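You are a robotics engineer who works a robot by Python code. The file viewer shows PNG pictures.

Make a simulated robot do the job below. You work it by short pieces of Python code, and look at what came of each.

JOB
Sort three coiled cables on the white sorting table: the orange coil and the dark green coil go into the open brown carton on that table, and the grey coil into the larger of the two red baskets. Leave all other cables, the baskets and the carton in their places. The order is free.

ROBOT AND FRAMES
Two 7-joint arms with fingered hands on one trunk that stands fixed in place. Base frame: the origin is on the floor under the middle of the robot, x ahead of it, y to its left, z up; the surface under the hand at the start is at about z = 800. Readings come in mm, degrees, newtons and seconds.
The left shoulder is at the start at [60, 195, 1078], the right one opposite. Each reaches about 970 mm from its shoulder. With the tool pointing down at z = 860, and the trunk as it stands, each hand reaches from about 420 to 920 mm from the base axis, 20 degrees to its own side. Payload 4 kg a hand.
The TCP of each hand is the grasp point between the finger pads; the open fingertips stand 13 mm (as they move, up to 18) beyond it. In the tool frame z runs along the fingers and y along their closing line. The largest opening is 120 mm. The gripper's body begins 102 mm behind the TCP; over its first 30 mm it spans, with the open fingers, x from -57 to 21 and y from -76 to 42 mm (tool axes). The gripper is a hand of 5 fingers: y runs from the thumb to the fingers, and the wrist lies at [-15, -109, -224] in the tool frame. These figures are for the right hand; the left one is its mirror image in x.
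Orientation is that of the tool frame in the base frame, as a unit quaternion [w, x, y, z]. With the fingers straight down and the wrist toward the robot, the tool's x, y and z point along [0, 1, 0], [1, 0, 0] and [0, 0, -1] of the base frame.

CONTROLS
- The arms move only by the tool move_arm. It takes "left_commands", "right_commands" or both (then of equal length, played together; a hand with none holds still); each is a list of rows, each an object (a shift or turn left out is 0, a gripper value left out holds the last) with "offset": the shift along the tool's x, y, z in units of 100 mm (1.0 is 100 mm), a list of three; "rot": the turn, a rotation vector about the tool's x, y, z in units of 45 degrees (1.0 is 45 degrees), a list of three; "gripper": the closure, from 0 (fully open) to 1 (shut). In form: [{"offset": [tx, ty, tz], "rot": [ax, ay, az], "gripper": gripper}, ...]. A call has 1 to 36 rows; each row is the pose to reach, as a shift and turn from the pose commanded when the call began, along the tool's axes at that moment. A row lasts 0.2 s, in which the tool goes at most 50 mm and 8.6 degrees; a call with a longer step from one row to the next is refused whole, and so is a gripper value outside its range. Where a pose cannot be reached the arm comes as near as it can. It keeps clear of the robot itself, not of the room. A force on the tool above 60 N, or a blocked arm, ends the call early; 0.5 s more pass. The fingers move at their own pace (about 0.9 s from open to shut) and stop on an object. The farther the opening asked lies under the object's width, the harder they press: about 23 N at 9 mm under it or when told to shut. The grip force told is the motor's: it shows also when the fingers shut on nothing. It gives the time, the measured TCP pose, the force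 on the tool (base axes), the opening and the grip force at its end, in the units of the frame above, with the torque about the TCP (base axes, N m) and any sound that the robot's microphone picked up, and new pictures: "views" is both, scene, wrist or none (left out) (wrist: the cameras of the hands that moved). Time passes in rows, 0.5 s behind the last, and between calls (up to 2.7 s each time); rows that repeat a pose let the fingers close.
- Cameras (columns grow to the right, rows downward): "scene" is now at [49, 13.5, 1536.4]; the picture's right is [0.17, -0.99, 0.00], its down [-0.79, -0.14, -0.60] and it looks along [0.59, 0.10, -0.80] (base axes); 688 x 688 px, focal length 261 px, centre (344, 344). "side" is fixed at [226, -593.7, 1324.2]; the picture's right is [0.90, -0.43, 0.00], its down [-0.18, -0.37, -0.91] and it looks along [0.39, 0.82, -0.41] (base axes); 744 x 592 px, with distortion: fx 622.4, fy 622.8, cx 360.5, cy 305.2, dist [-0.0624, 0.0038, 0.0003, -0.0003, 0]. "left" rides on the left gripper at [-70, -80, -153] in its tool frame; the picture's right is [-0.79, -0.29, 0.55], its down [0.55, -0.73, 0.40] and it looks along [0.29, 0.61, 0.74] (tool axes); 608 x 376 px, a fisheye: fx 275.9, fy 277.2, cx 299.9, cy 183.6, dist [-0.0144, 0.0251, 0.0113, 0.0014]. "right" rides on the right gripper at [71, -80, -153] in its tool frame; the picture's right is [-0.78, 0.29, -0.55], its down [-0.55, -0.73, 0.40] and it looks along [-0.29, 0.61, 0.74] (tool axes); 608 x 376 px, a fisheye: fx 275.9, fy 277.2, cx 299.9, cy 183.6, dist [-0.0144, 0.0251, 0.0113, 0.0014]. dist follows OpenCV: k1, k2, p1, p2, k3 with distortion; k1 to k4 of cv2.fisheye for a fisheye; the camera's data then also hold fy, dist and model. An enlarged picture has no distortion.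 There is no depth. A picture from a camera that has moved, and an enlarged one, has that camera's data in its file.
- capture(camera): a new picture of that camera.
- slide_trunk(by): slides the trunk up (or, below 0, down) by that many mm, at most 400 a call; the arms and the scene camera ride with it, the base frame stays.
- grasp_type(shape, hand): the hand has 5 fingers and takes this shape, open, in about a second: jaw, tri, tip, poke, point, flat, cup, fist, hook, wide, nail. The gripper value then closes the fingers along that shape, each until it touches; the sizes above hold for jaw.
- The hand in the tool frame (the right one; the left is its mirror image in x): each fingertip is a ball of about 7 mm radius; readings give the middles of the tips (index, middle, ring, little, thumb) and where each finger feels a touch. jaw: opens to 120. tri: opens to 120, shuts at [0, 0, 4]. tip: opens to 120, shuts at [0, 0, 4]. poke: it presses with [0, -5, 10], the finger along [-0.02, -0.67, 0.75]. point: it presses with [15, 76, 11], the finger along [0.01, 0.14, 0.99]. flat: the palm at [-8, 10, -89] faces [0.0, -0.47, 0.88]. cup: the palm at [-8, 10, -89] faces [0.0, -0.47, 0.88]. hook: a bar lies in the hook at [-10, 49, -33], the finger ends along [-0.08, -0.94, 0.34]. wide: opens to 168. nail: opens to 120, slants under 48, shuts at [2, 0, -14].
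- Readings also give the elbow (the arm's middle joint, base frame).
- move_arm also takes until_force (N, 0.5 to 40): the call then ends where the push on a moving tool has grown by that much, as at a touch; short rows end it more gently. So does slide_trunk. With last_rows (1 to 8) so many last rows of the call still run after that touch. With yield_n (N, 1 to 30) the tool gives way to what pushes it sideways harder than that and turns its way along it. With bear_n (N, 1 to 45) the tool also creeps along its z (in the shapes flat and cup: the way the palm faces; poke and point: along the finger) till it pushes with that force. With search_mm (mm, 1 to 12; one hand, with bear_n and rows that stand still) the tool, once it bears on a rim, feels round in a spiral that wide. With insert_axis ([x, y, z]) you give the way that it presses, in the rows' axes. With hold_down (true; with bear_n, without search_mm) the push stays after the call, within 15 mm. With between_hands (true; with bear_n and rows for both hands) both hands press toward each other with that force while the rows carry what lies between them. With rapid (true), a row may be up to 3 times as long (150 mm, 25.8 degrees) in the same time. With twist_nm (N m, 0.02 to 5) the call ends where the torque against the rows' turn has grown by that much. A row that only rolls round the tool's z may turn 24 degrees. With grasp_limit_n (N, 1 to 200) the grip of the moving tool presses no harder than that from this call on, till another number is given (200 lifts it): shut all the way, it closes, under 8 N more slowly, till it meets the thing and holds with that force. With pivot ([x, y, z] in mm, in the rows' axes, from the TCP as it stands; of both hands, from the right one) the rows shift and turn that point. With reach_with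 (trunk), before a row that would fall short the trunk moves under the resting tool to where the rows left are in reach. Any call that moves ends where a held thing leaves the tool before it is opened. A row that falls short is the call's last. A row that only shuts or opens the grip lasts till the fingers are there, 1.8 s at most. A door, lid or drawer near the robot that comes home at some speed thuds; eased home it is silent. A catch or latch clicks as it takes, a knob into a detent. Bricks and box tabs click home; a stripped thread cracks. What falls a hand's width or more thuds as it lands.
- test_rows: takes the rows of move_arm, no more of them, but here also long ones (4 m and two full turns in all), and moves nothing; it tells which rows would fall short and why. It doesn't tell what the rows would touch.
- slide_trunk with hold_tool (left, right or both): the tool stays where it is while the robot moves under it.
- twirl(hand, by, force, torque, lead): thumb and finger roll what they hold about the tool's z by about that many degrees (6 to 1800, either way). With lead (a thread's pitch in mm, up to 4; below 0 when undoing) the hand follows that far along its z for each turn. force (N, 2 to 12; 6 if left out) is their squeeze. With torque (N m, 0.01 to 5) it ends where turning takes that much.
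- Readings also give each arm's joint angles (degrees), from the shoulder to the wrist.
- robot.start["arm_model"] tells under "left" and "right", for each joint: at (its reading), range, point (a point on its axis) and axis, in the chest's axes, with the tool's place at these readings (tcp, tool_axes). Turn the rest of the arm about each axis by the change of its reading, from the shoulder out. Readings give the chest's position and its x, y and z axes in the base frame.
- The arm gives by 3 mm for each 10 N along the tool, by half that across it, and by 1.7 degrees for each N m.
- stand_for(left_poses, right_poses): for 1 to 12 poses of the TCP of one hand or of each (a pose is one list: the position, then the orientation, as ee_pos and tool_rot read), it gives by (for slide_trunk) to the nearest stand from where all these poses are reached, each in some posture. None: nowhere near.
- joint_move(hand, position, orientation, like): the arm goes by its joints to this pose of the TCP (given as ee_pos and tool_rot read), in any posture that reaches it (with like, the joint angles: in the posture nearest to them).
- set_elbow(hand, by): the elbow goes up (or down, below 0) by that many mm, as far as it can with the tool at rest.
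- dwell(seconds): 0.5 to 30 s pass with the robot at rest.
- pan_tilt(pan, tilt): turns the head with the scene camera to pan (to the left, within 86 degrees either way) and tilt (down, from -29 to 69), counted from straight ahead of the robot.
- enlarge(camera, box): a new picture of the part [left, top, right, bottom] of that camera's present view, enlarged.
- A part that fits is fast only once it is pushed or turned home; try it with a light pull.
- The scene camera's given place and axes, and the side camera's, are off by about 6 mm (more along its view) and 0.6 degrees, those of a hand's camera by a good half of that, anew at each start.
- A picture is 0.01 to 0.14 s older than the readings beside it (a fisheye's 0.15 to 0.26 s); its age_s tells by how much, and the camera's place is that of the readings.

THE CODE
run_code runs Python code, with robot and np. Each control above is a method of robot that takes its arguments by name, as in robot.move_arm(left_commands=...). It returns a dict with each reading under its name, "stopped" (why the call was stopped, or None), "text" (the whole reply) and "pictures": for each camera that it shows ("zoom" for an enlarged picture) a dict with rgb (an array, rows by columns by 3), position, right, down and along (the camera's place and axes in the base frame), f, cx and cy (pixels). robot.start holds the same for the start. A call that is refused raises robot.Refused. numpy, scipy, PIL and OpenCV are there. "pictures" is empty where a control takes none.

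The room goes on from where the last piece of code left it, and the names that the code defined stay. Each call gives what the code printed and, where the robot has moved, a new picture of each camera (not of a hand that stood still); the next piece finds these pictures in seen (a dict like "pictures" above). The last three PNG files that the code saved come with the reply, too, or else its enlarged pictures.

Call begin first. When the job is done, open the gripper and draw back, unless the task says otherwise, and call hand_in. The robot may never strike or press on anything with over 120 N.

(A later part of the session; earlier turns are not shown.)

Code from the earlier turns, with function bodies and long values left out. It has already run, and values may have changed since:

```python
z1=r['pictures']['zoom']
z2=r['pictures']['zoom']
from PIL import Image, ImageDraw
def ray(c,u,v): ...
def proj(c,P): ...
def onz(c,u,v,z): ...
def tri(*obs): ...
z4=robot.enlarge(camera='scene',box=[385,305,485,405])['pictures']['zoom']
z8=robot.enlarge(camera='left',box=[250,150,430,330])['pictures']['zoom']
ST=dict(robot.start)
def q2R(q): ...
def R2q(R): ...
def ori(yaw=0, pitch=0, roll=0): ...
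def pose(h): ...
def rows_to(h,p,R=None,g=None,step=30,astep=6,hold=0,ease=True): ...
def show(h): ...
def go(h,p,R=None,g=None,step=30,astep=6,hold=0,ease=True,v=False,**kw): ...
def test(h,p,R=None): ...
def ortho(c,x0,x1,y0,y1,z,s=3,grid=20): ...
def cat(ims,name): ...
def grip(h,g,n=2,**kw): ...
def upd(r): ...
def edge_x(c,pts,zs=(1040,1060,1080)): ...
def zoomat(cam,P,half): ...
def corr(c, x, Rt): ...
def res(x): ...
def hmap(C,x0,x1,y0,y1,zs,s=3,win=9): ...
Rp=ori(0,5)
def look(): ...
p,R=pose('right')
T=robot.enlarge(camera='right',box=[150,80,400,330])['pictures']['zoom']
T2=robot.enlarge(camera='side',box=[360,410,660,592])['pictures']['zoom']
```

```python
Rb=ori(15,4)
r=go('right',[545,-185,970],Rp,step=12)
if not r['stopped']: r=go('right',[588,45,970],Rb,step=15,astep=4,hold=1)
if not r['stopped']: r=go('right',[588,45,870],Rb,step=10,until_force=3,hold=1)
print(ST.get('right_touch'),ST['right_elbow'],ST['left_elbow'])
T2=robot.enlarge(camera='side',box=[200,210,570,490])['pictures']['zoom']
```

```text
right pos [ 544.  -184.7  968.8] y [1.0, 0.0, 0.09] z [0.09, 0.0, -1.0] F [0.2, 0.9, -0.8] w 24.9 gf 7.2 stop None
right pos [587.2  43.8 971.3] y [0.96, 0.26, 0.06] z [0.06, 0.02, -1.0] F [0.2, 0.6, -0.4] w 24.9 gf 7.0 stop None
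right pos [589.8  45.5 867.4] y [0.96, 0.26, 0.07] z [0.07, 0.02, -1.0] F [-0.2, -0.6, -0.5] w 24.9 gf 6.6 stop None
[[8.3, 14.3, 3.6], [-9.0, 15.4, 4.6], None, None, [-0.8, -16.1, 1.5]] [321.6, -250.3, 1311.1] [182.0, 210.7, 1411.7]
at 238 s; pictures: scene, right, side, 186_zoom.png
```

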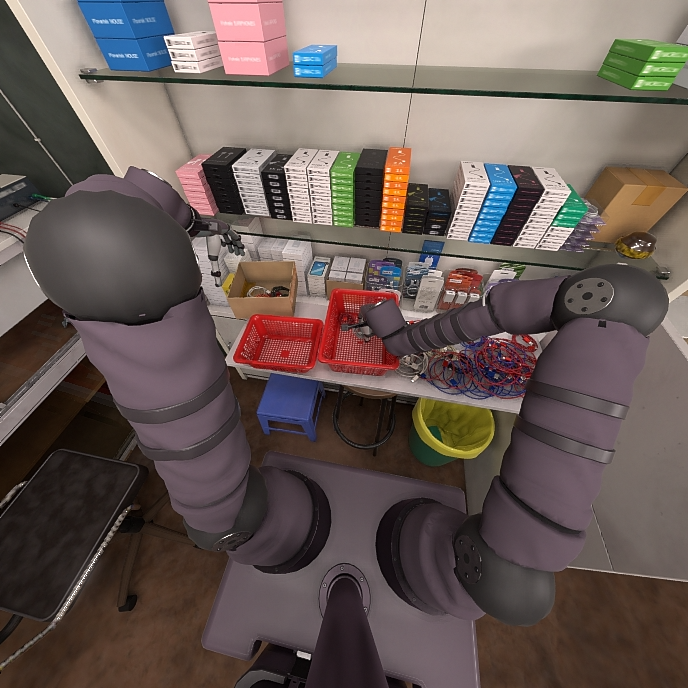

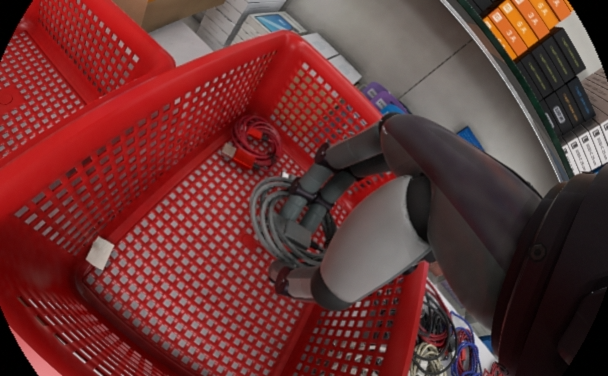

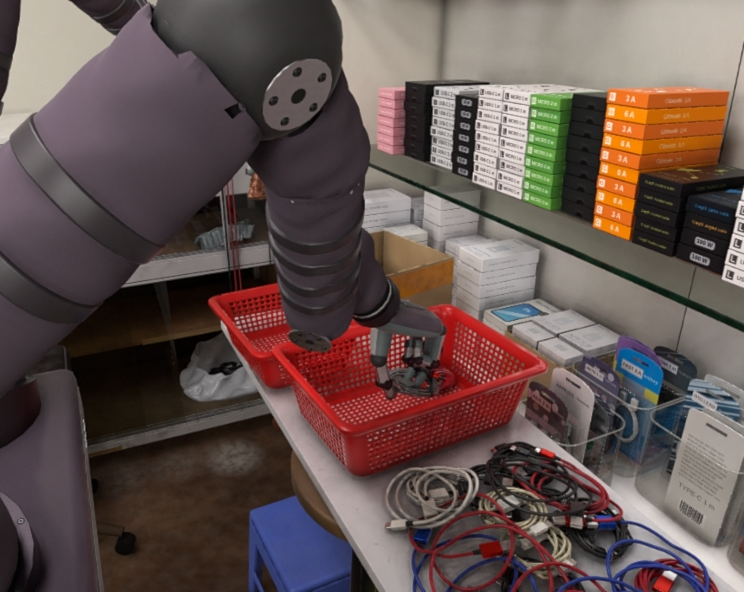

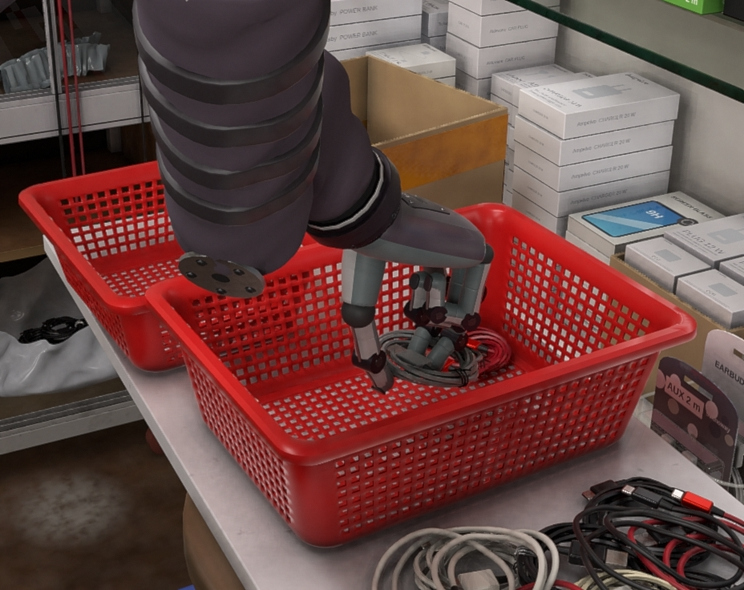

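```python
P,e=tri((seen['side'],310,343),(seen['scene'],398,347));print(P,e)
if P[2]-55>935:
    r=go('right',[588,48,828],Rb,step=6,until_force=3)
    if not r['stopped']: r=go('right',[588,48,816],Rb,step=2,ease=False,until_force=1.5,hold=1)
    print(ST.get('right_touch'))
    r=grip('right',0.7,4);show('right');print(ST.get('right_touch'))
    p,R=pose('right')
    r=go('right',p+[3,0,30],R,step=3,hold=1);print(ST.get('right_touch'))
    T=robot.enlarge(camera='right',box=[150,80,400,330])['pictures']['zoom']
```

```text
[ 430.2  -51.4 1026.4] [7. 7.]
right pos [589.7  47.7 829.8] y [0.96, 0.27, 0.07] z [0.07, 0.01, -1.0] F [0.0, -0.3, 0.4] w 23.5 gf 5.4 stop None
right pos [587.5  48.1 817. ] y [0.96, 0.26, 0.07] z [0.06, 0.02, -1.0] F [-0.5, 0.2, 0.7] w 24.0 gf 5.0 stop stopped in row 8 (right hand): the force on the tool changed by as much as was asked; the commanded pose now lies on the row's line, as far along as the tool got
[[9.3, 13.2, 4.3], [-9.5, 14.1, 3.0], None, None, [0.2, -17.9, 1.9]]
right pos [587.5  47.6 817.1] y [0.96, 0.26, 0.07] z [0.06, 0.02, -1.0] F [-0.3, 0.9, 0.7] w 36.5 gf 0.0 stop None
[None, None, None, None, [5.3, -30.3, 12.7]]
right pos [591.1  48.8 848. ] y [0.96, 0.26, 0.07] z [0.06, 0.02, -1.0] F [-0.1, 0.5, 0.7] w 35.7 gf 0.1 stop None
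None
at 250 s; pictures: scene, right, side, 192_zoom.png
```

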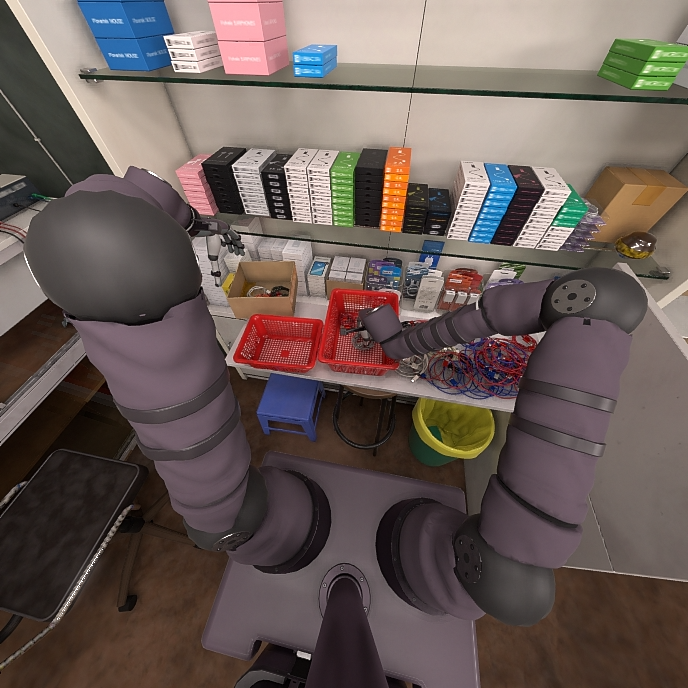

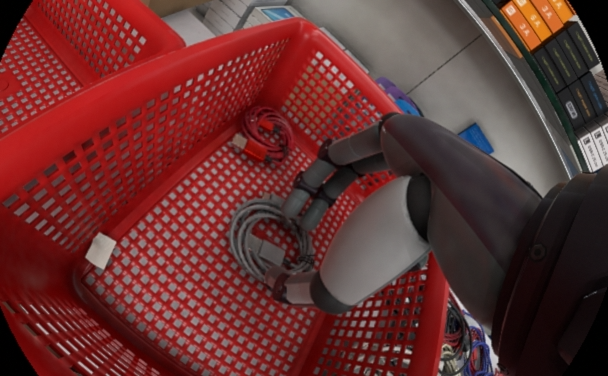

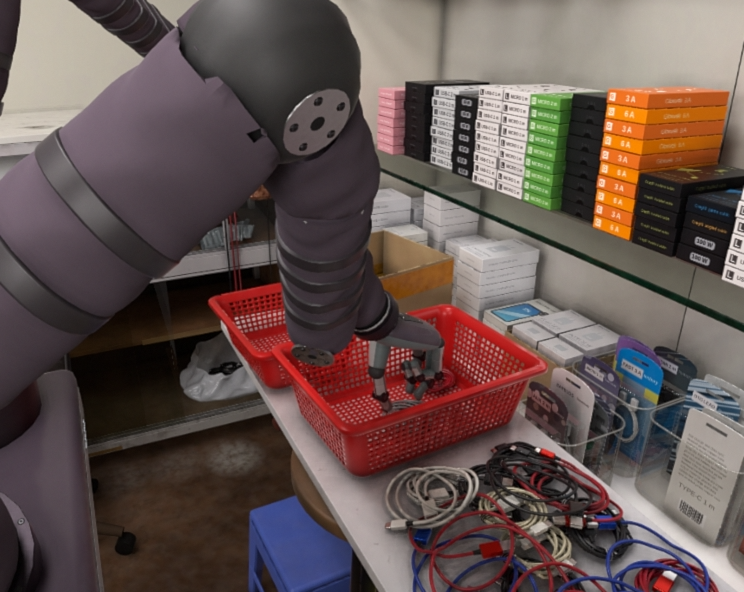

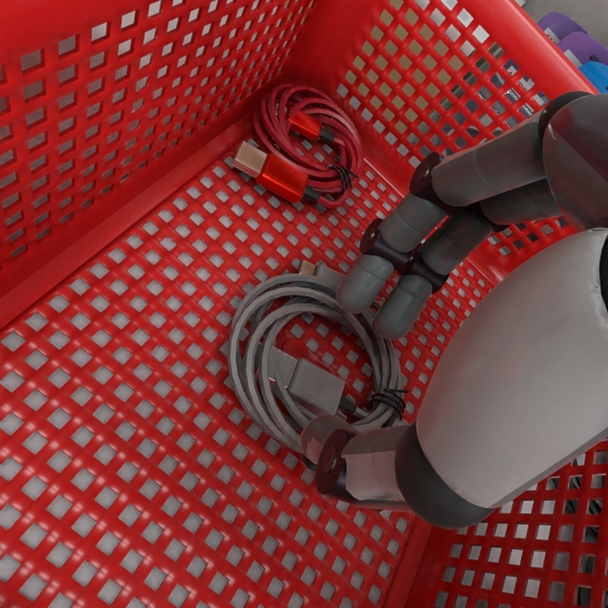

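```python
r=go('right',[585,45,1000],Rb,step=20)
r=go('right',[590,-225,1130],ori(0),step=30,g=0.0,hold=2)
upd(robot.grasp_type(shape='jaw',hand='right'))
r=go('left',[575,400,1150],ori(0),step=25,g=0.0,hold=2)
upd(robot.dwell(seconds=2));show('left');show('right')
a=robot.enlarge(camera='scene',box=[300,270,440,410])['pictures']['zoom']
b=robot.enlarge(camera='scene',box=[385,305,485,405])['pictures']['zoom']
c=robot.enlarge(camera='left',box=[250,130,450,330])['pictures']['zoom']
Image.fromarray(np.concatenate([a['rgb'],z1['rgb']],1)).save('f1.png')
Image.fromarray(np.concatenate([b['rgb'],z4['rgb']],1)).save('f2.png')
Image.fromarray(np.concatenate([c['rgb'],z8['rgb']],1)).save('f3.png')
```

```text
right pos [585.1  44.9 998.8] y [0.96, 0.26, 0.07] z [0.06, 0.02, -1.0] F [-0.3, 0.1, 0.9] w 35.7 gf 0.0 stop None
right pos [ 587.5 -225.9 1130.7] y [1.0, 0.0, 0.01] z [0.01, -0.0, -1.0] F [-0.6, 0.5, -0.5] w 119.7 gf 0.0 stop None
left pos [ 573.8  398.7 1149.2] y [1.0, -0.0, 0.0] z [0.0, 0.0, -1.0] F [0.0, -0.7, -0.9] w 111.3 gf 0.0 stop None
left pos [ 573.8  398.8 1149.1] y [1.0, -0.0, 0.0] z [0.0, 0.0, -1.0] F [-0.1, 0.2, -0.6] w 111.3 gf 0.2 stop None
right pos [ 588.4 -227.2 1131.2] y [1.0, 0.0, 0.01] z [0.01, -0.0, -1.0] F [-0.7, 0.4, 0.4] w 119.6 gf 0.2 stop None
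at 266 s; pictures: scene, right, left, side, f1.png, f2.png, f3.png
```

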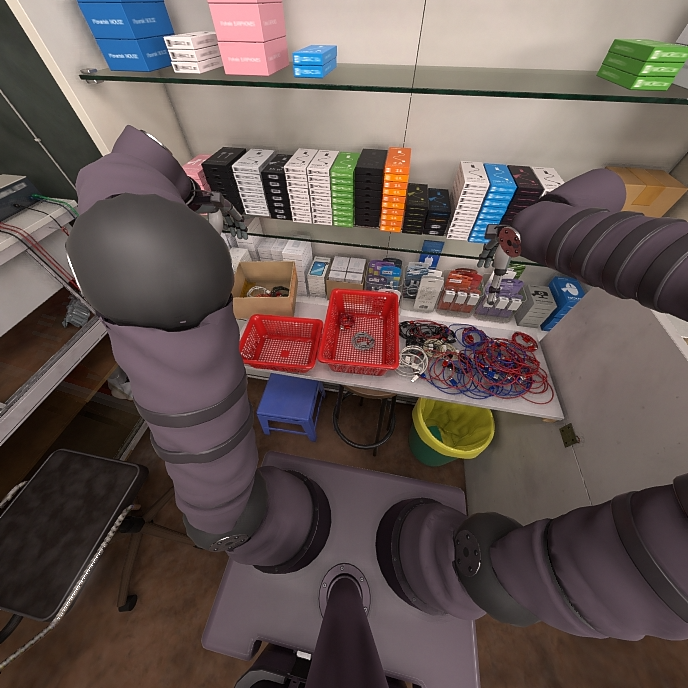

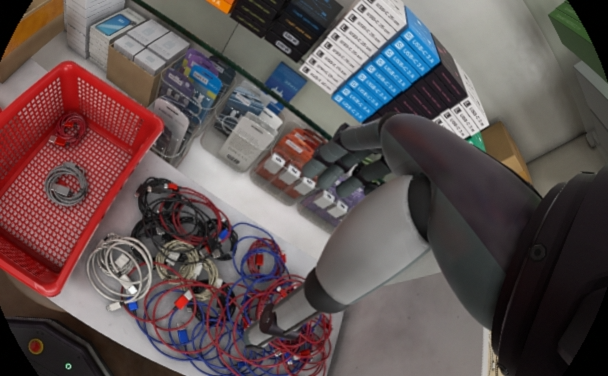

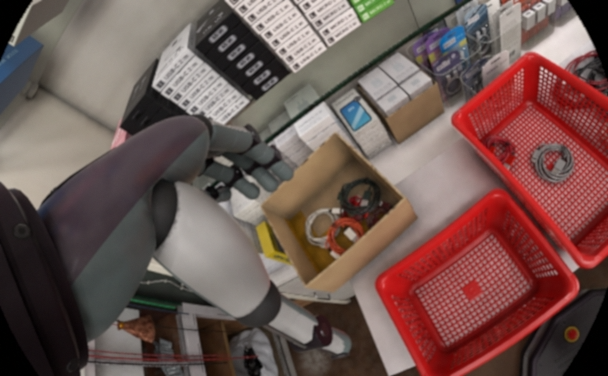

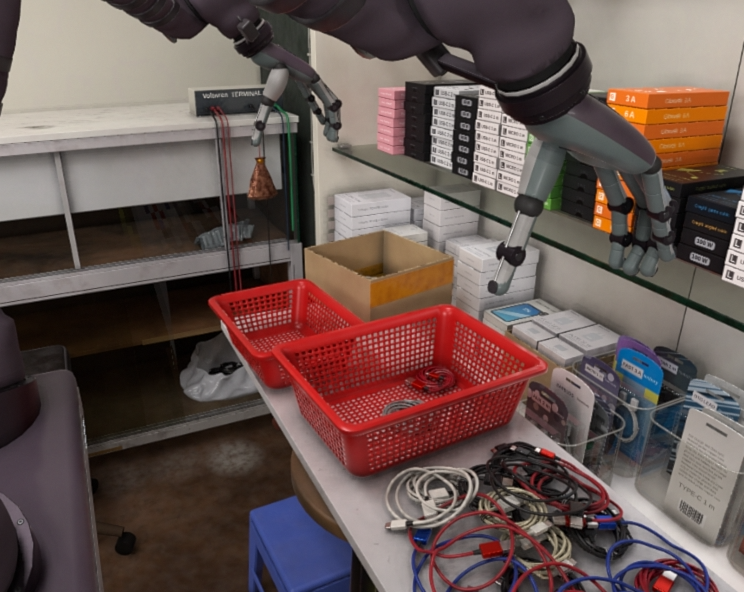

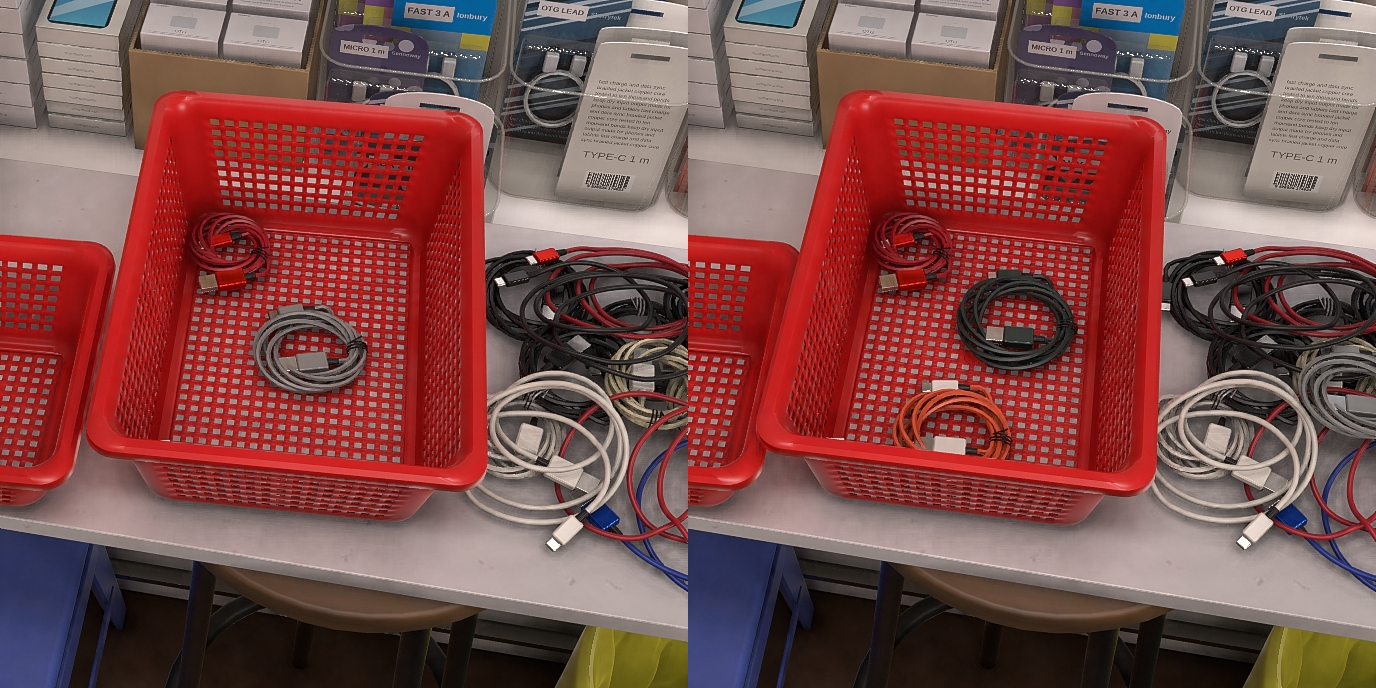

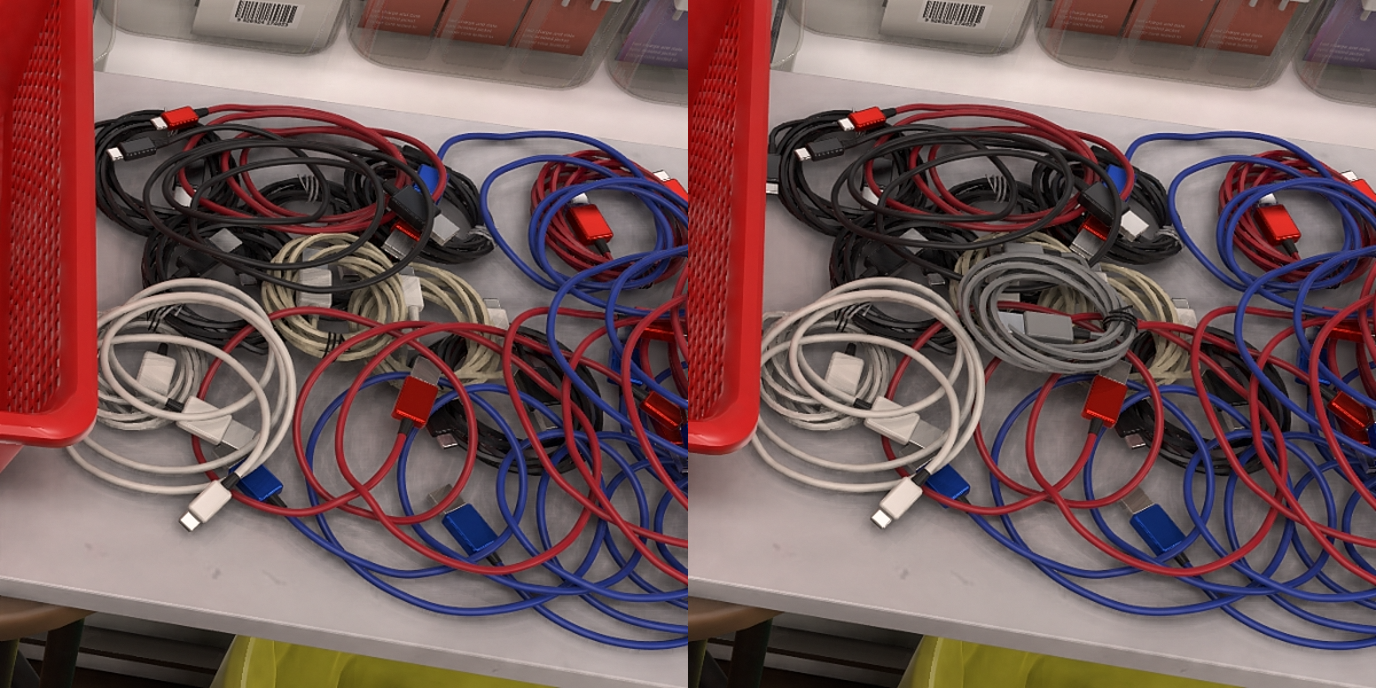

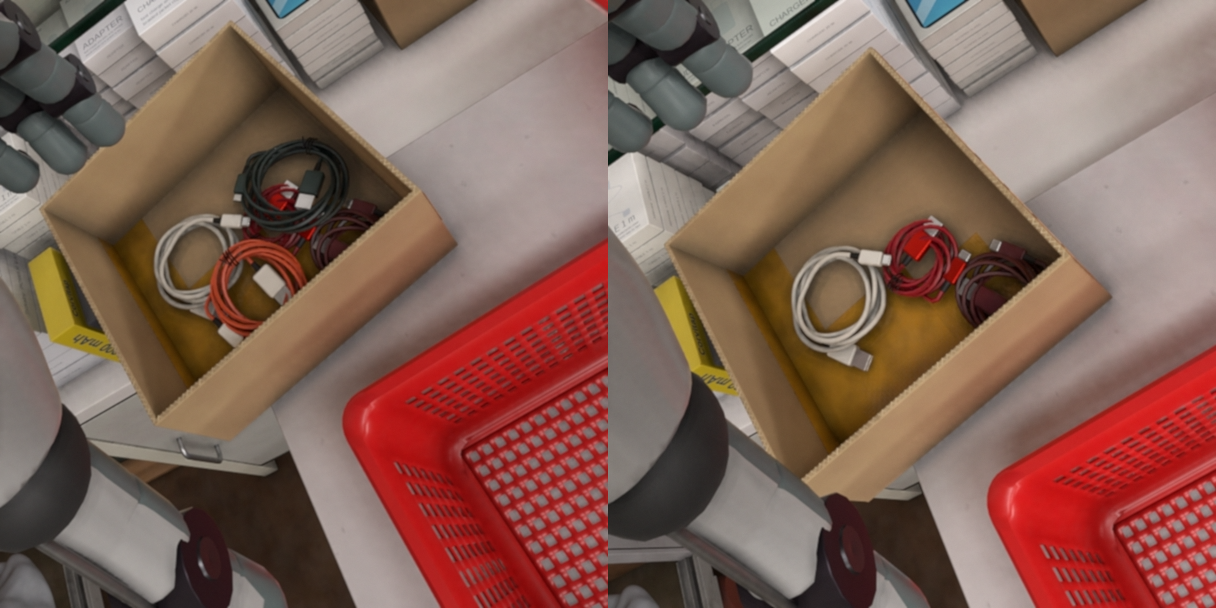

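Request:
hand_in()

```text
Handed in.
```

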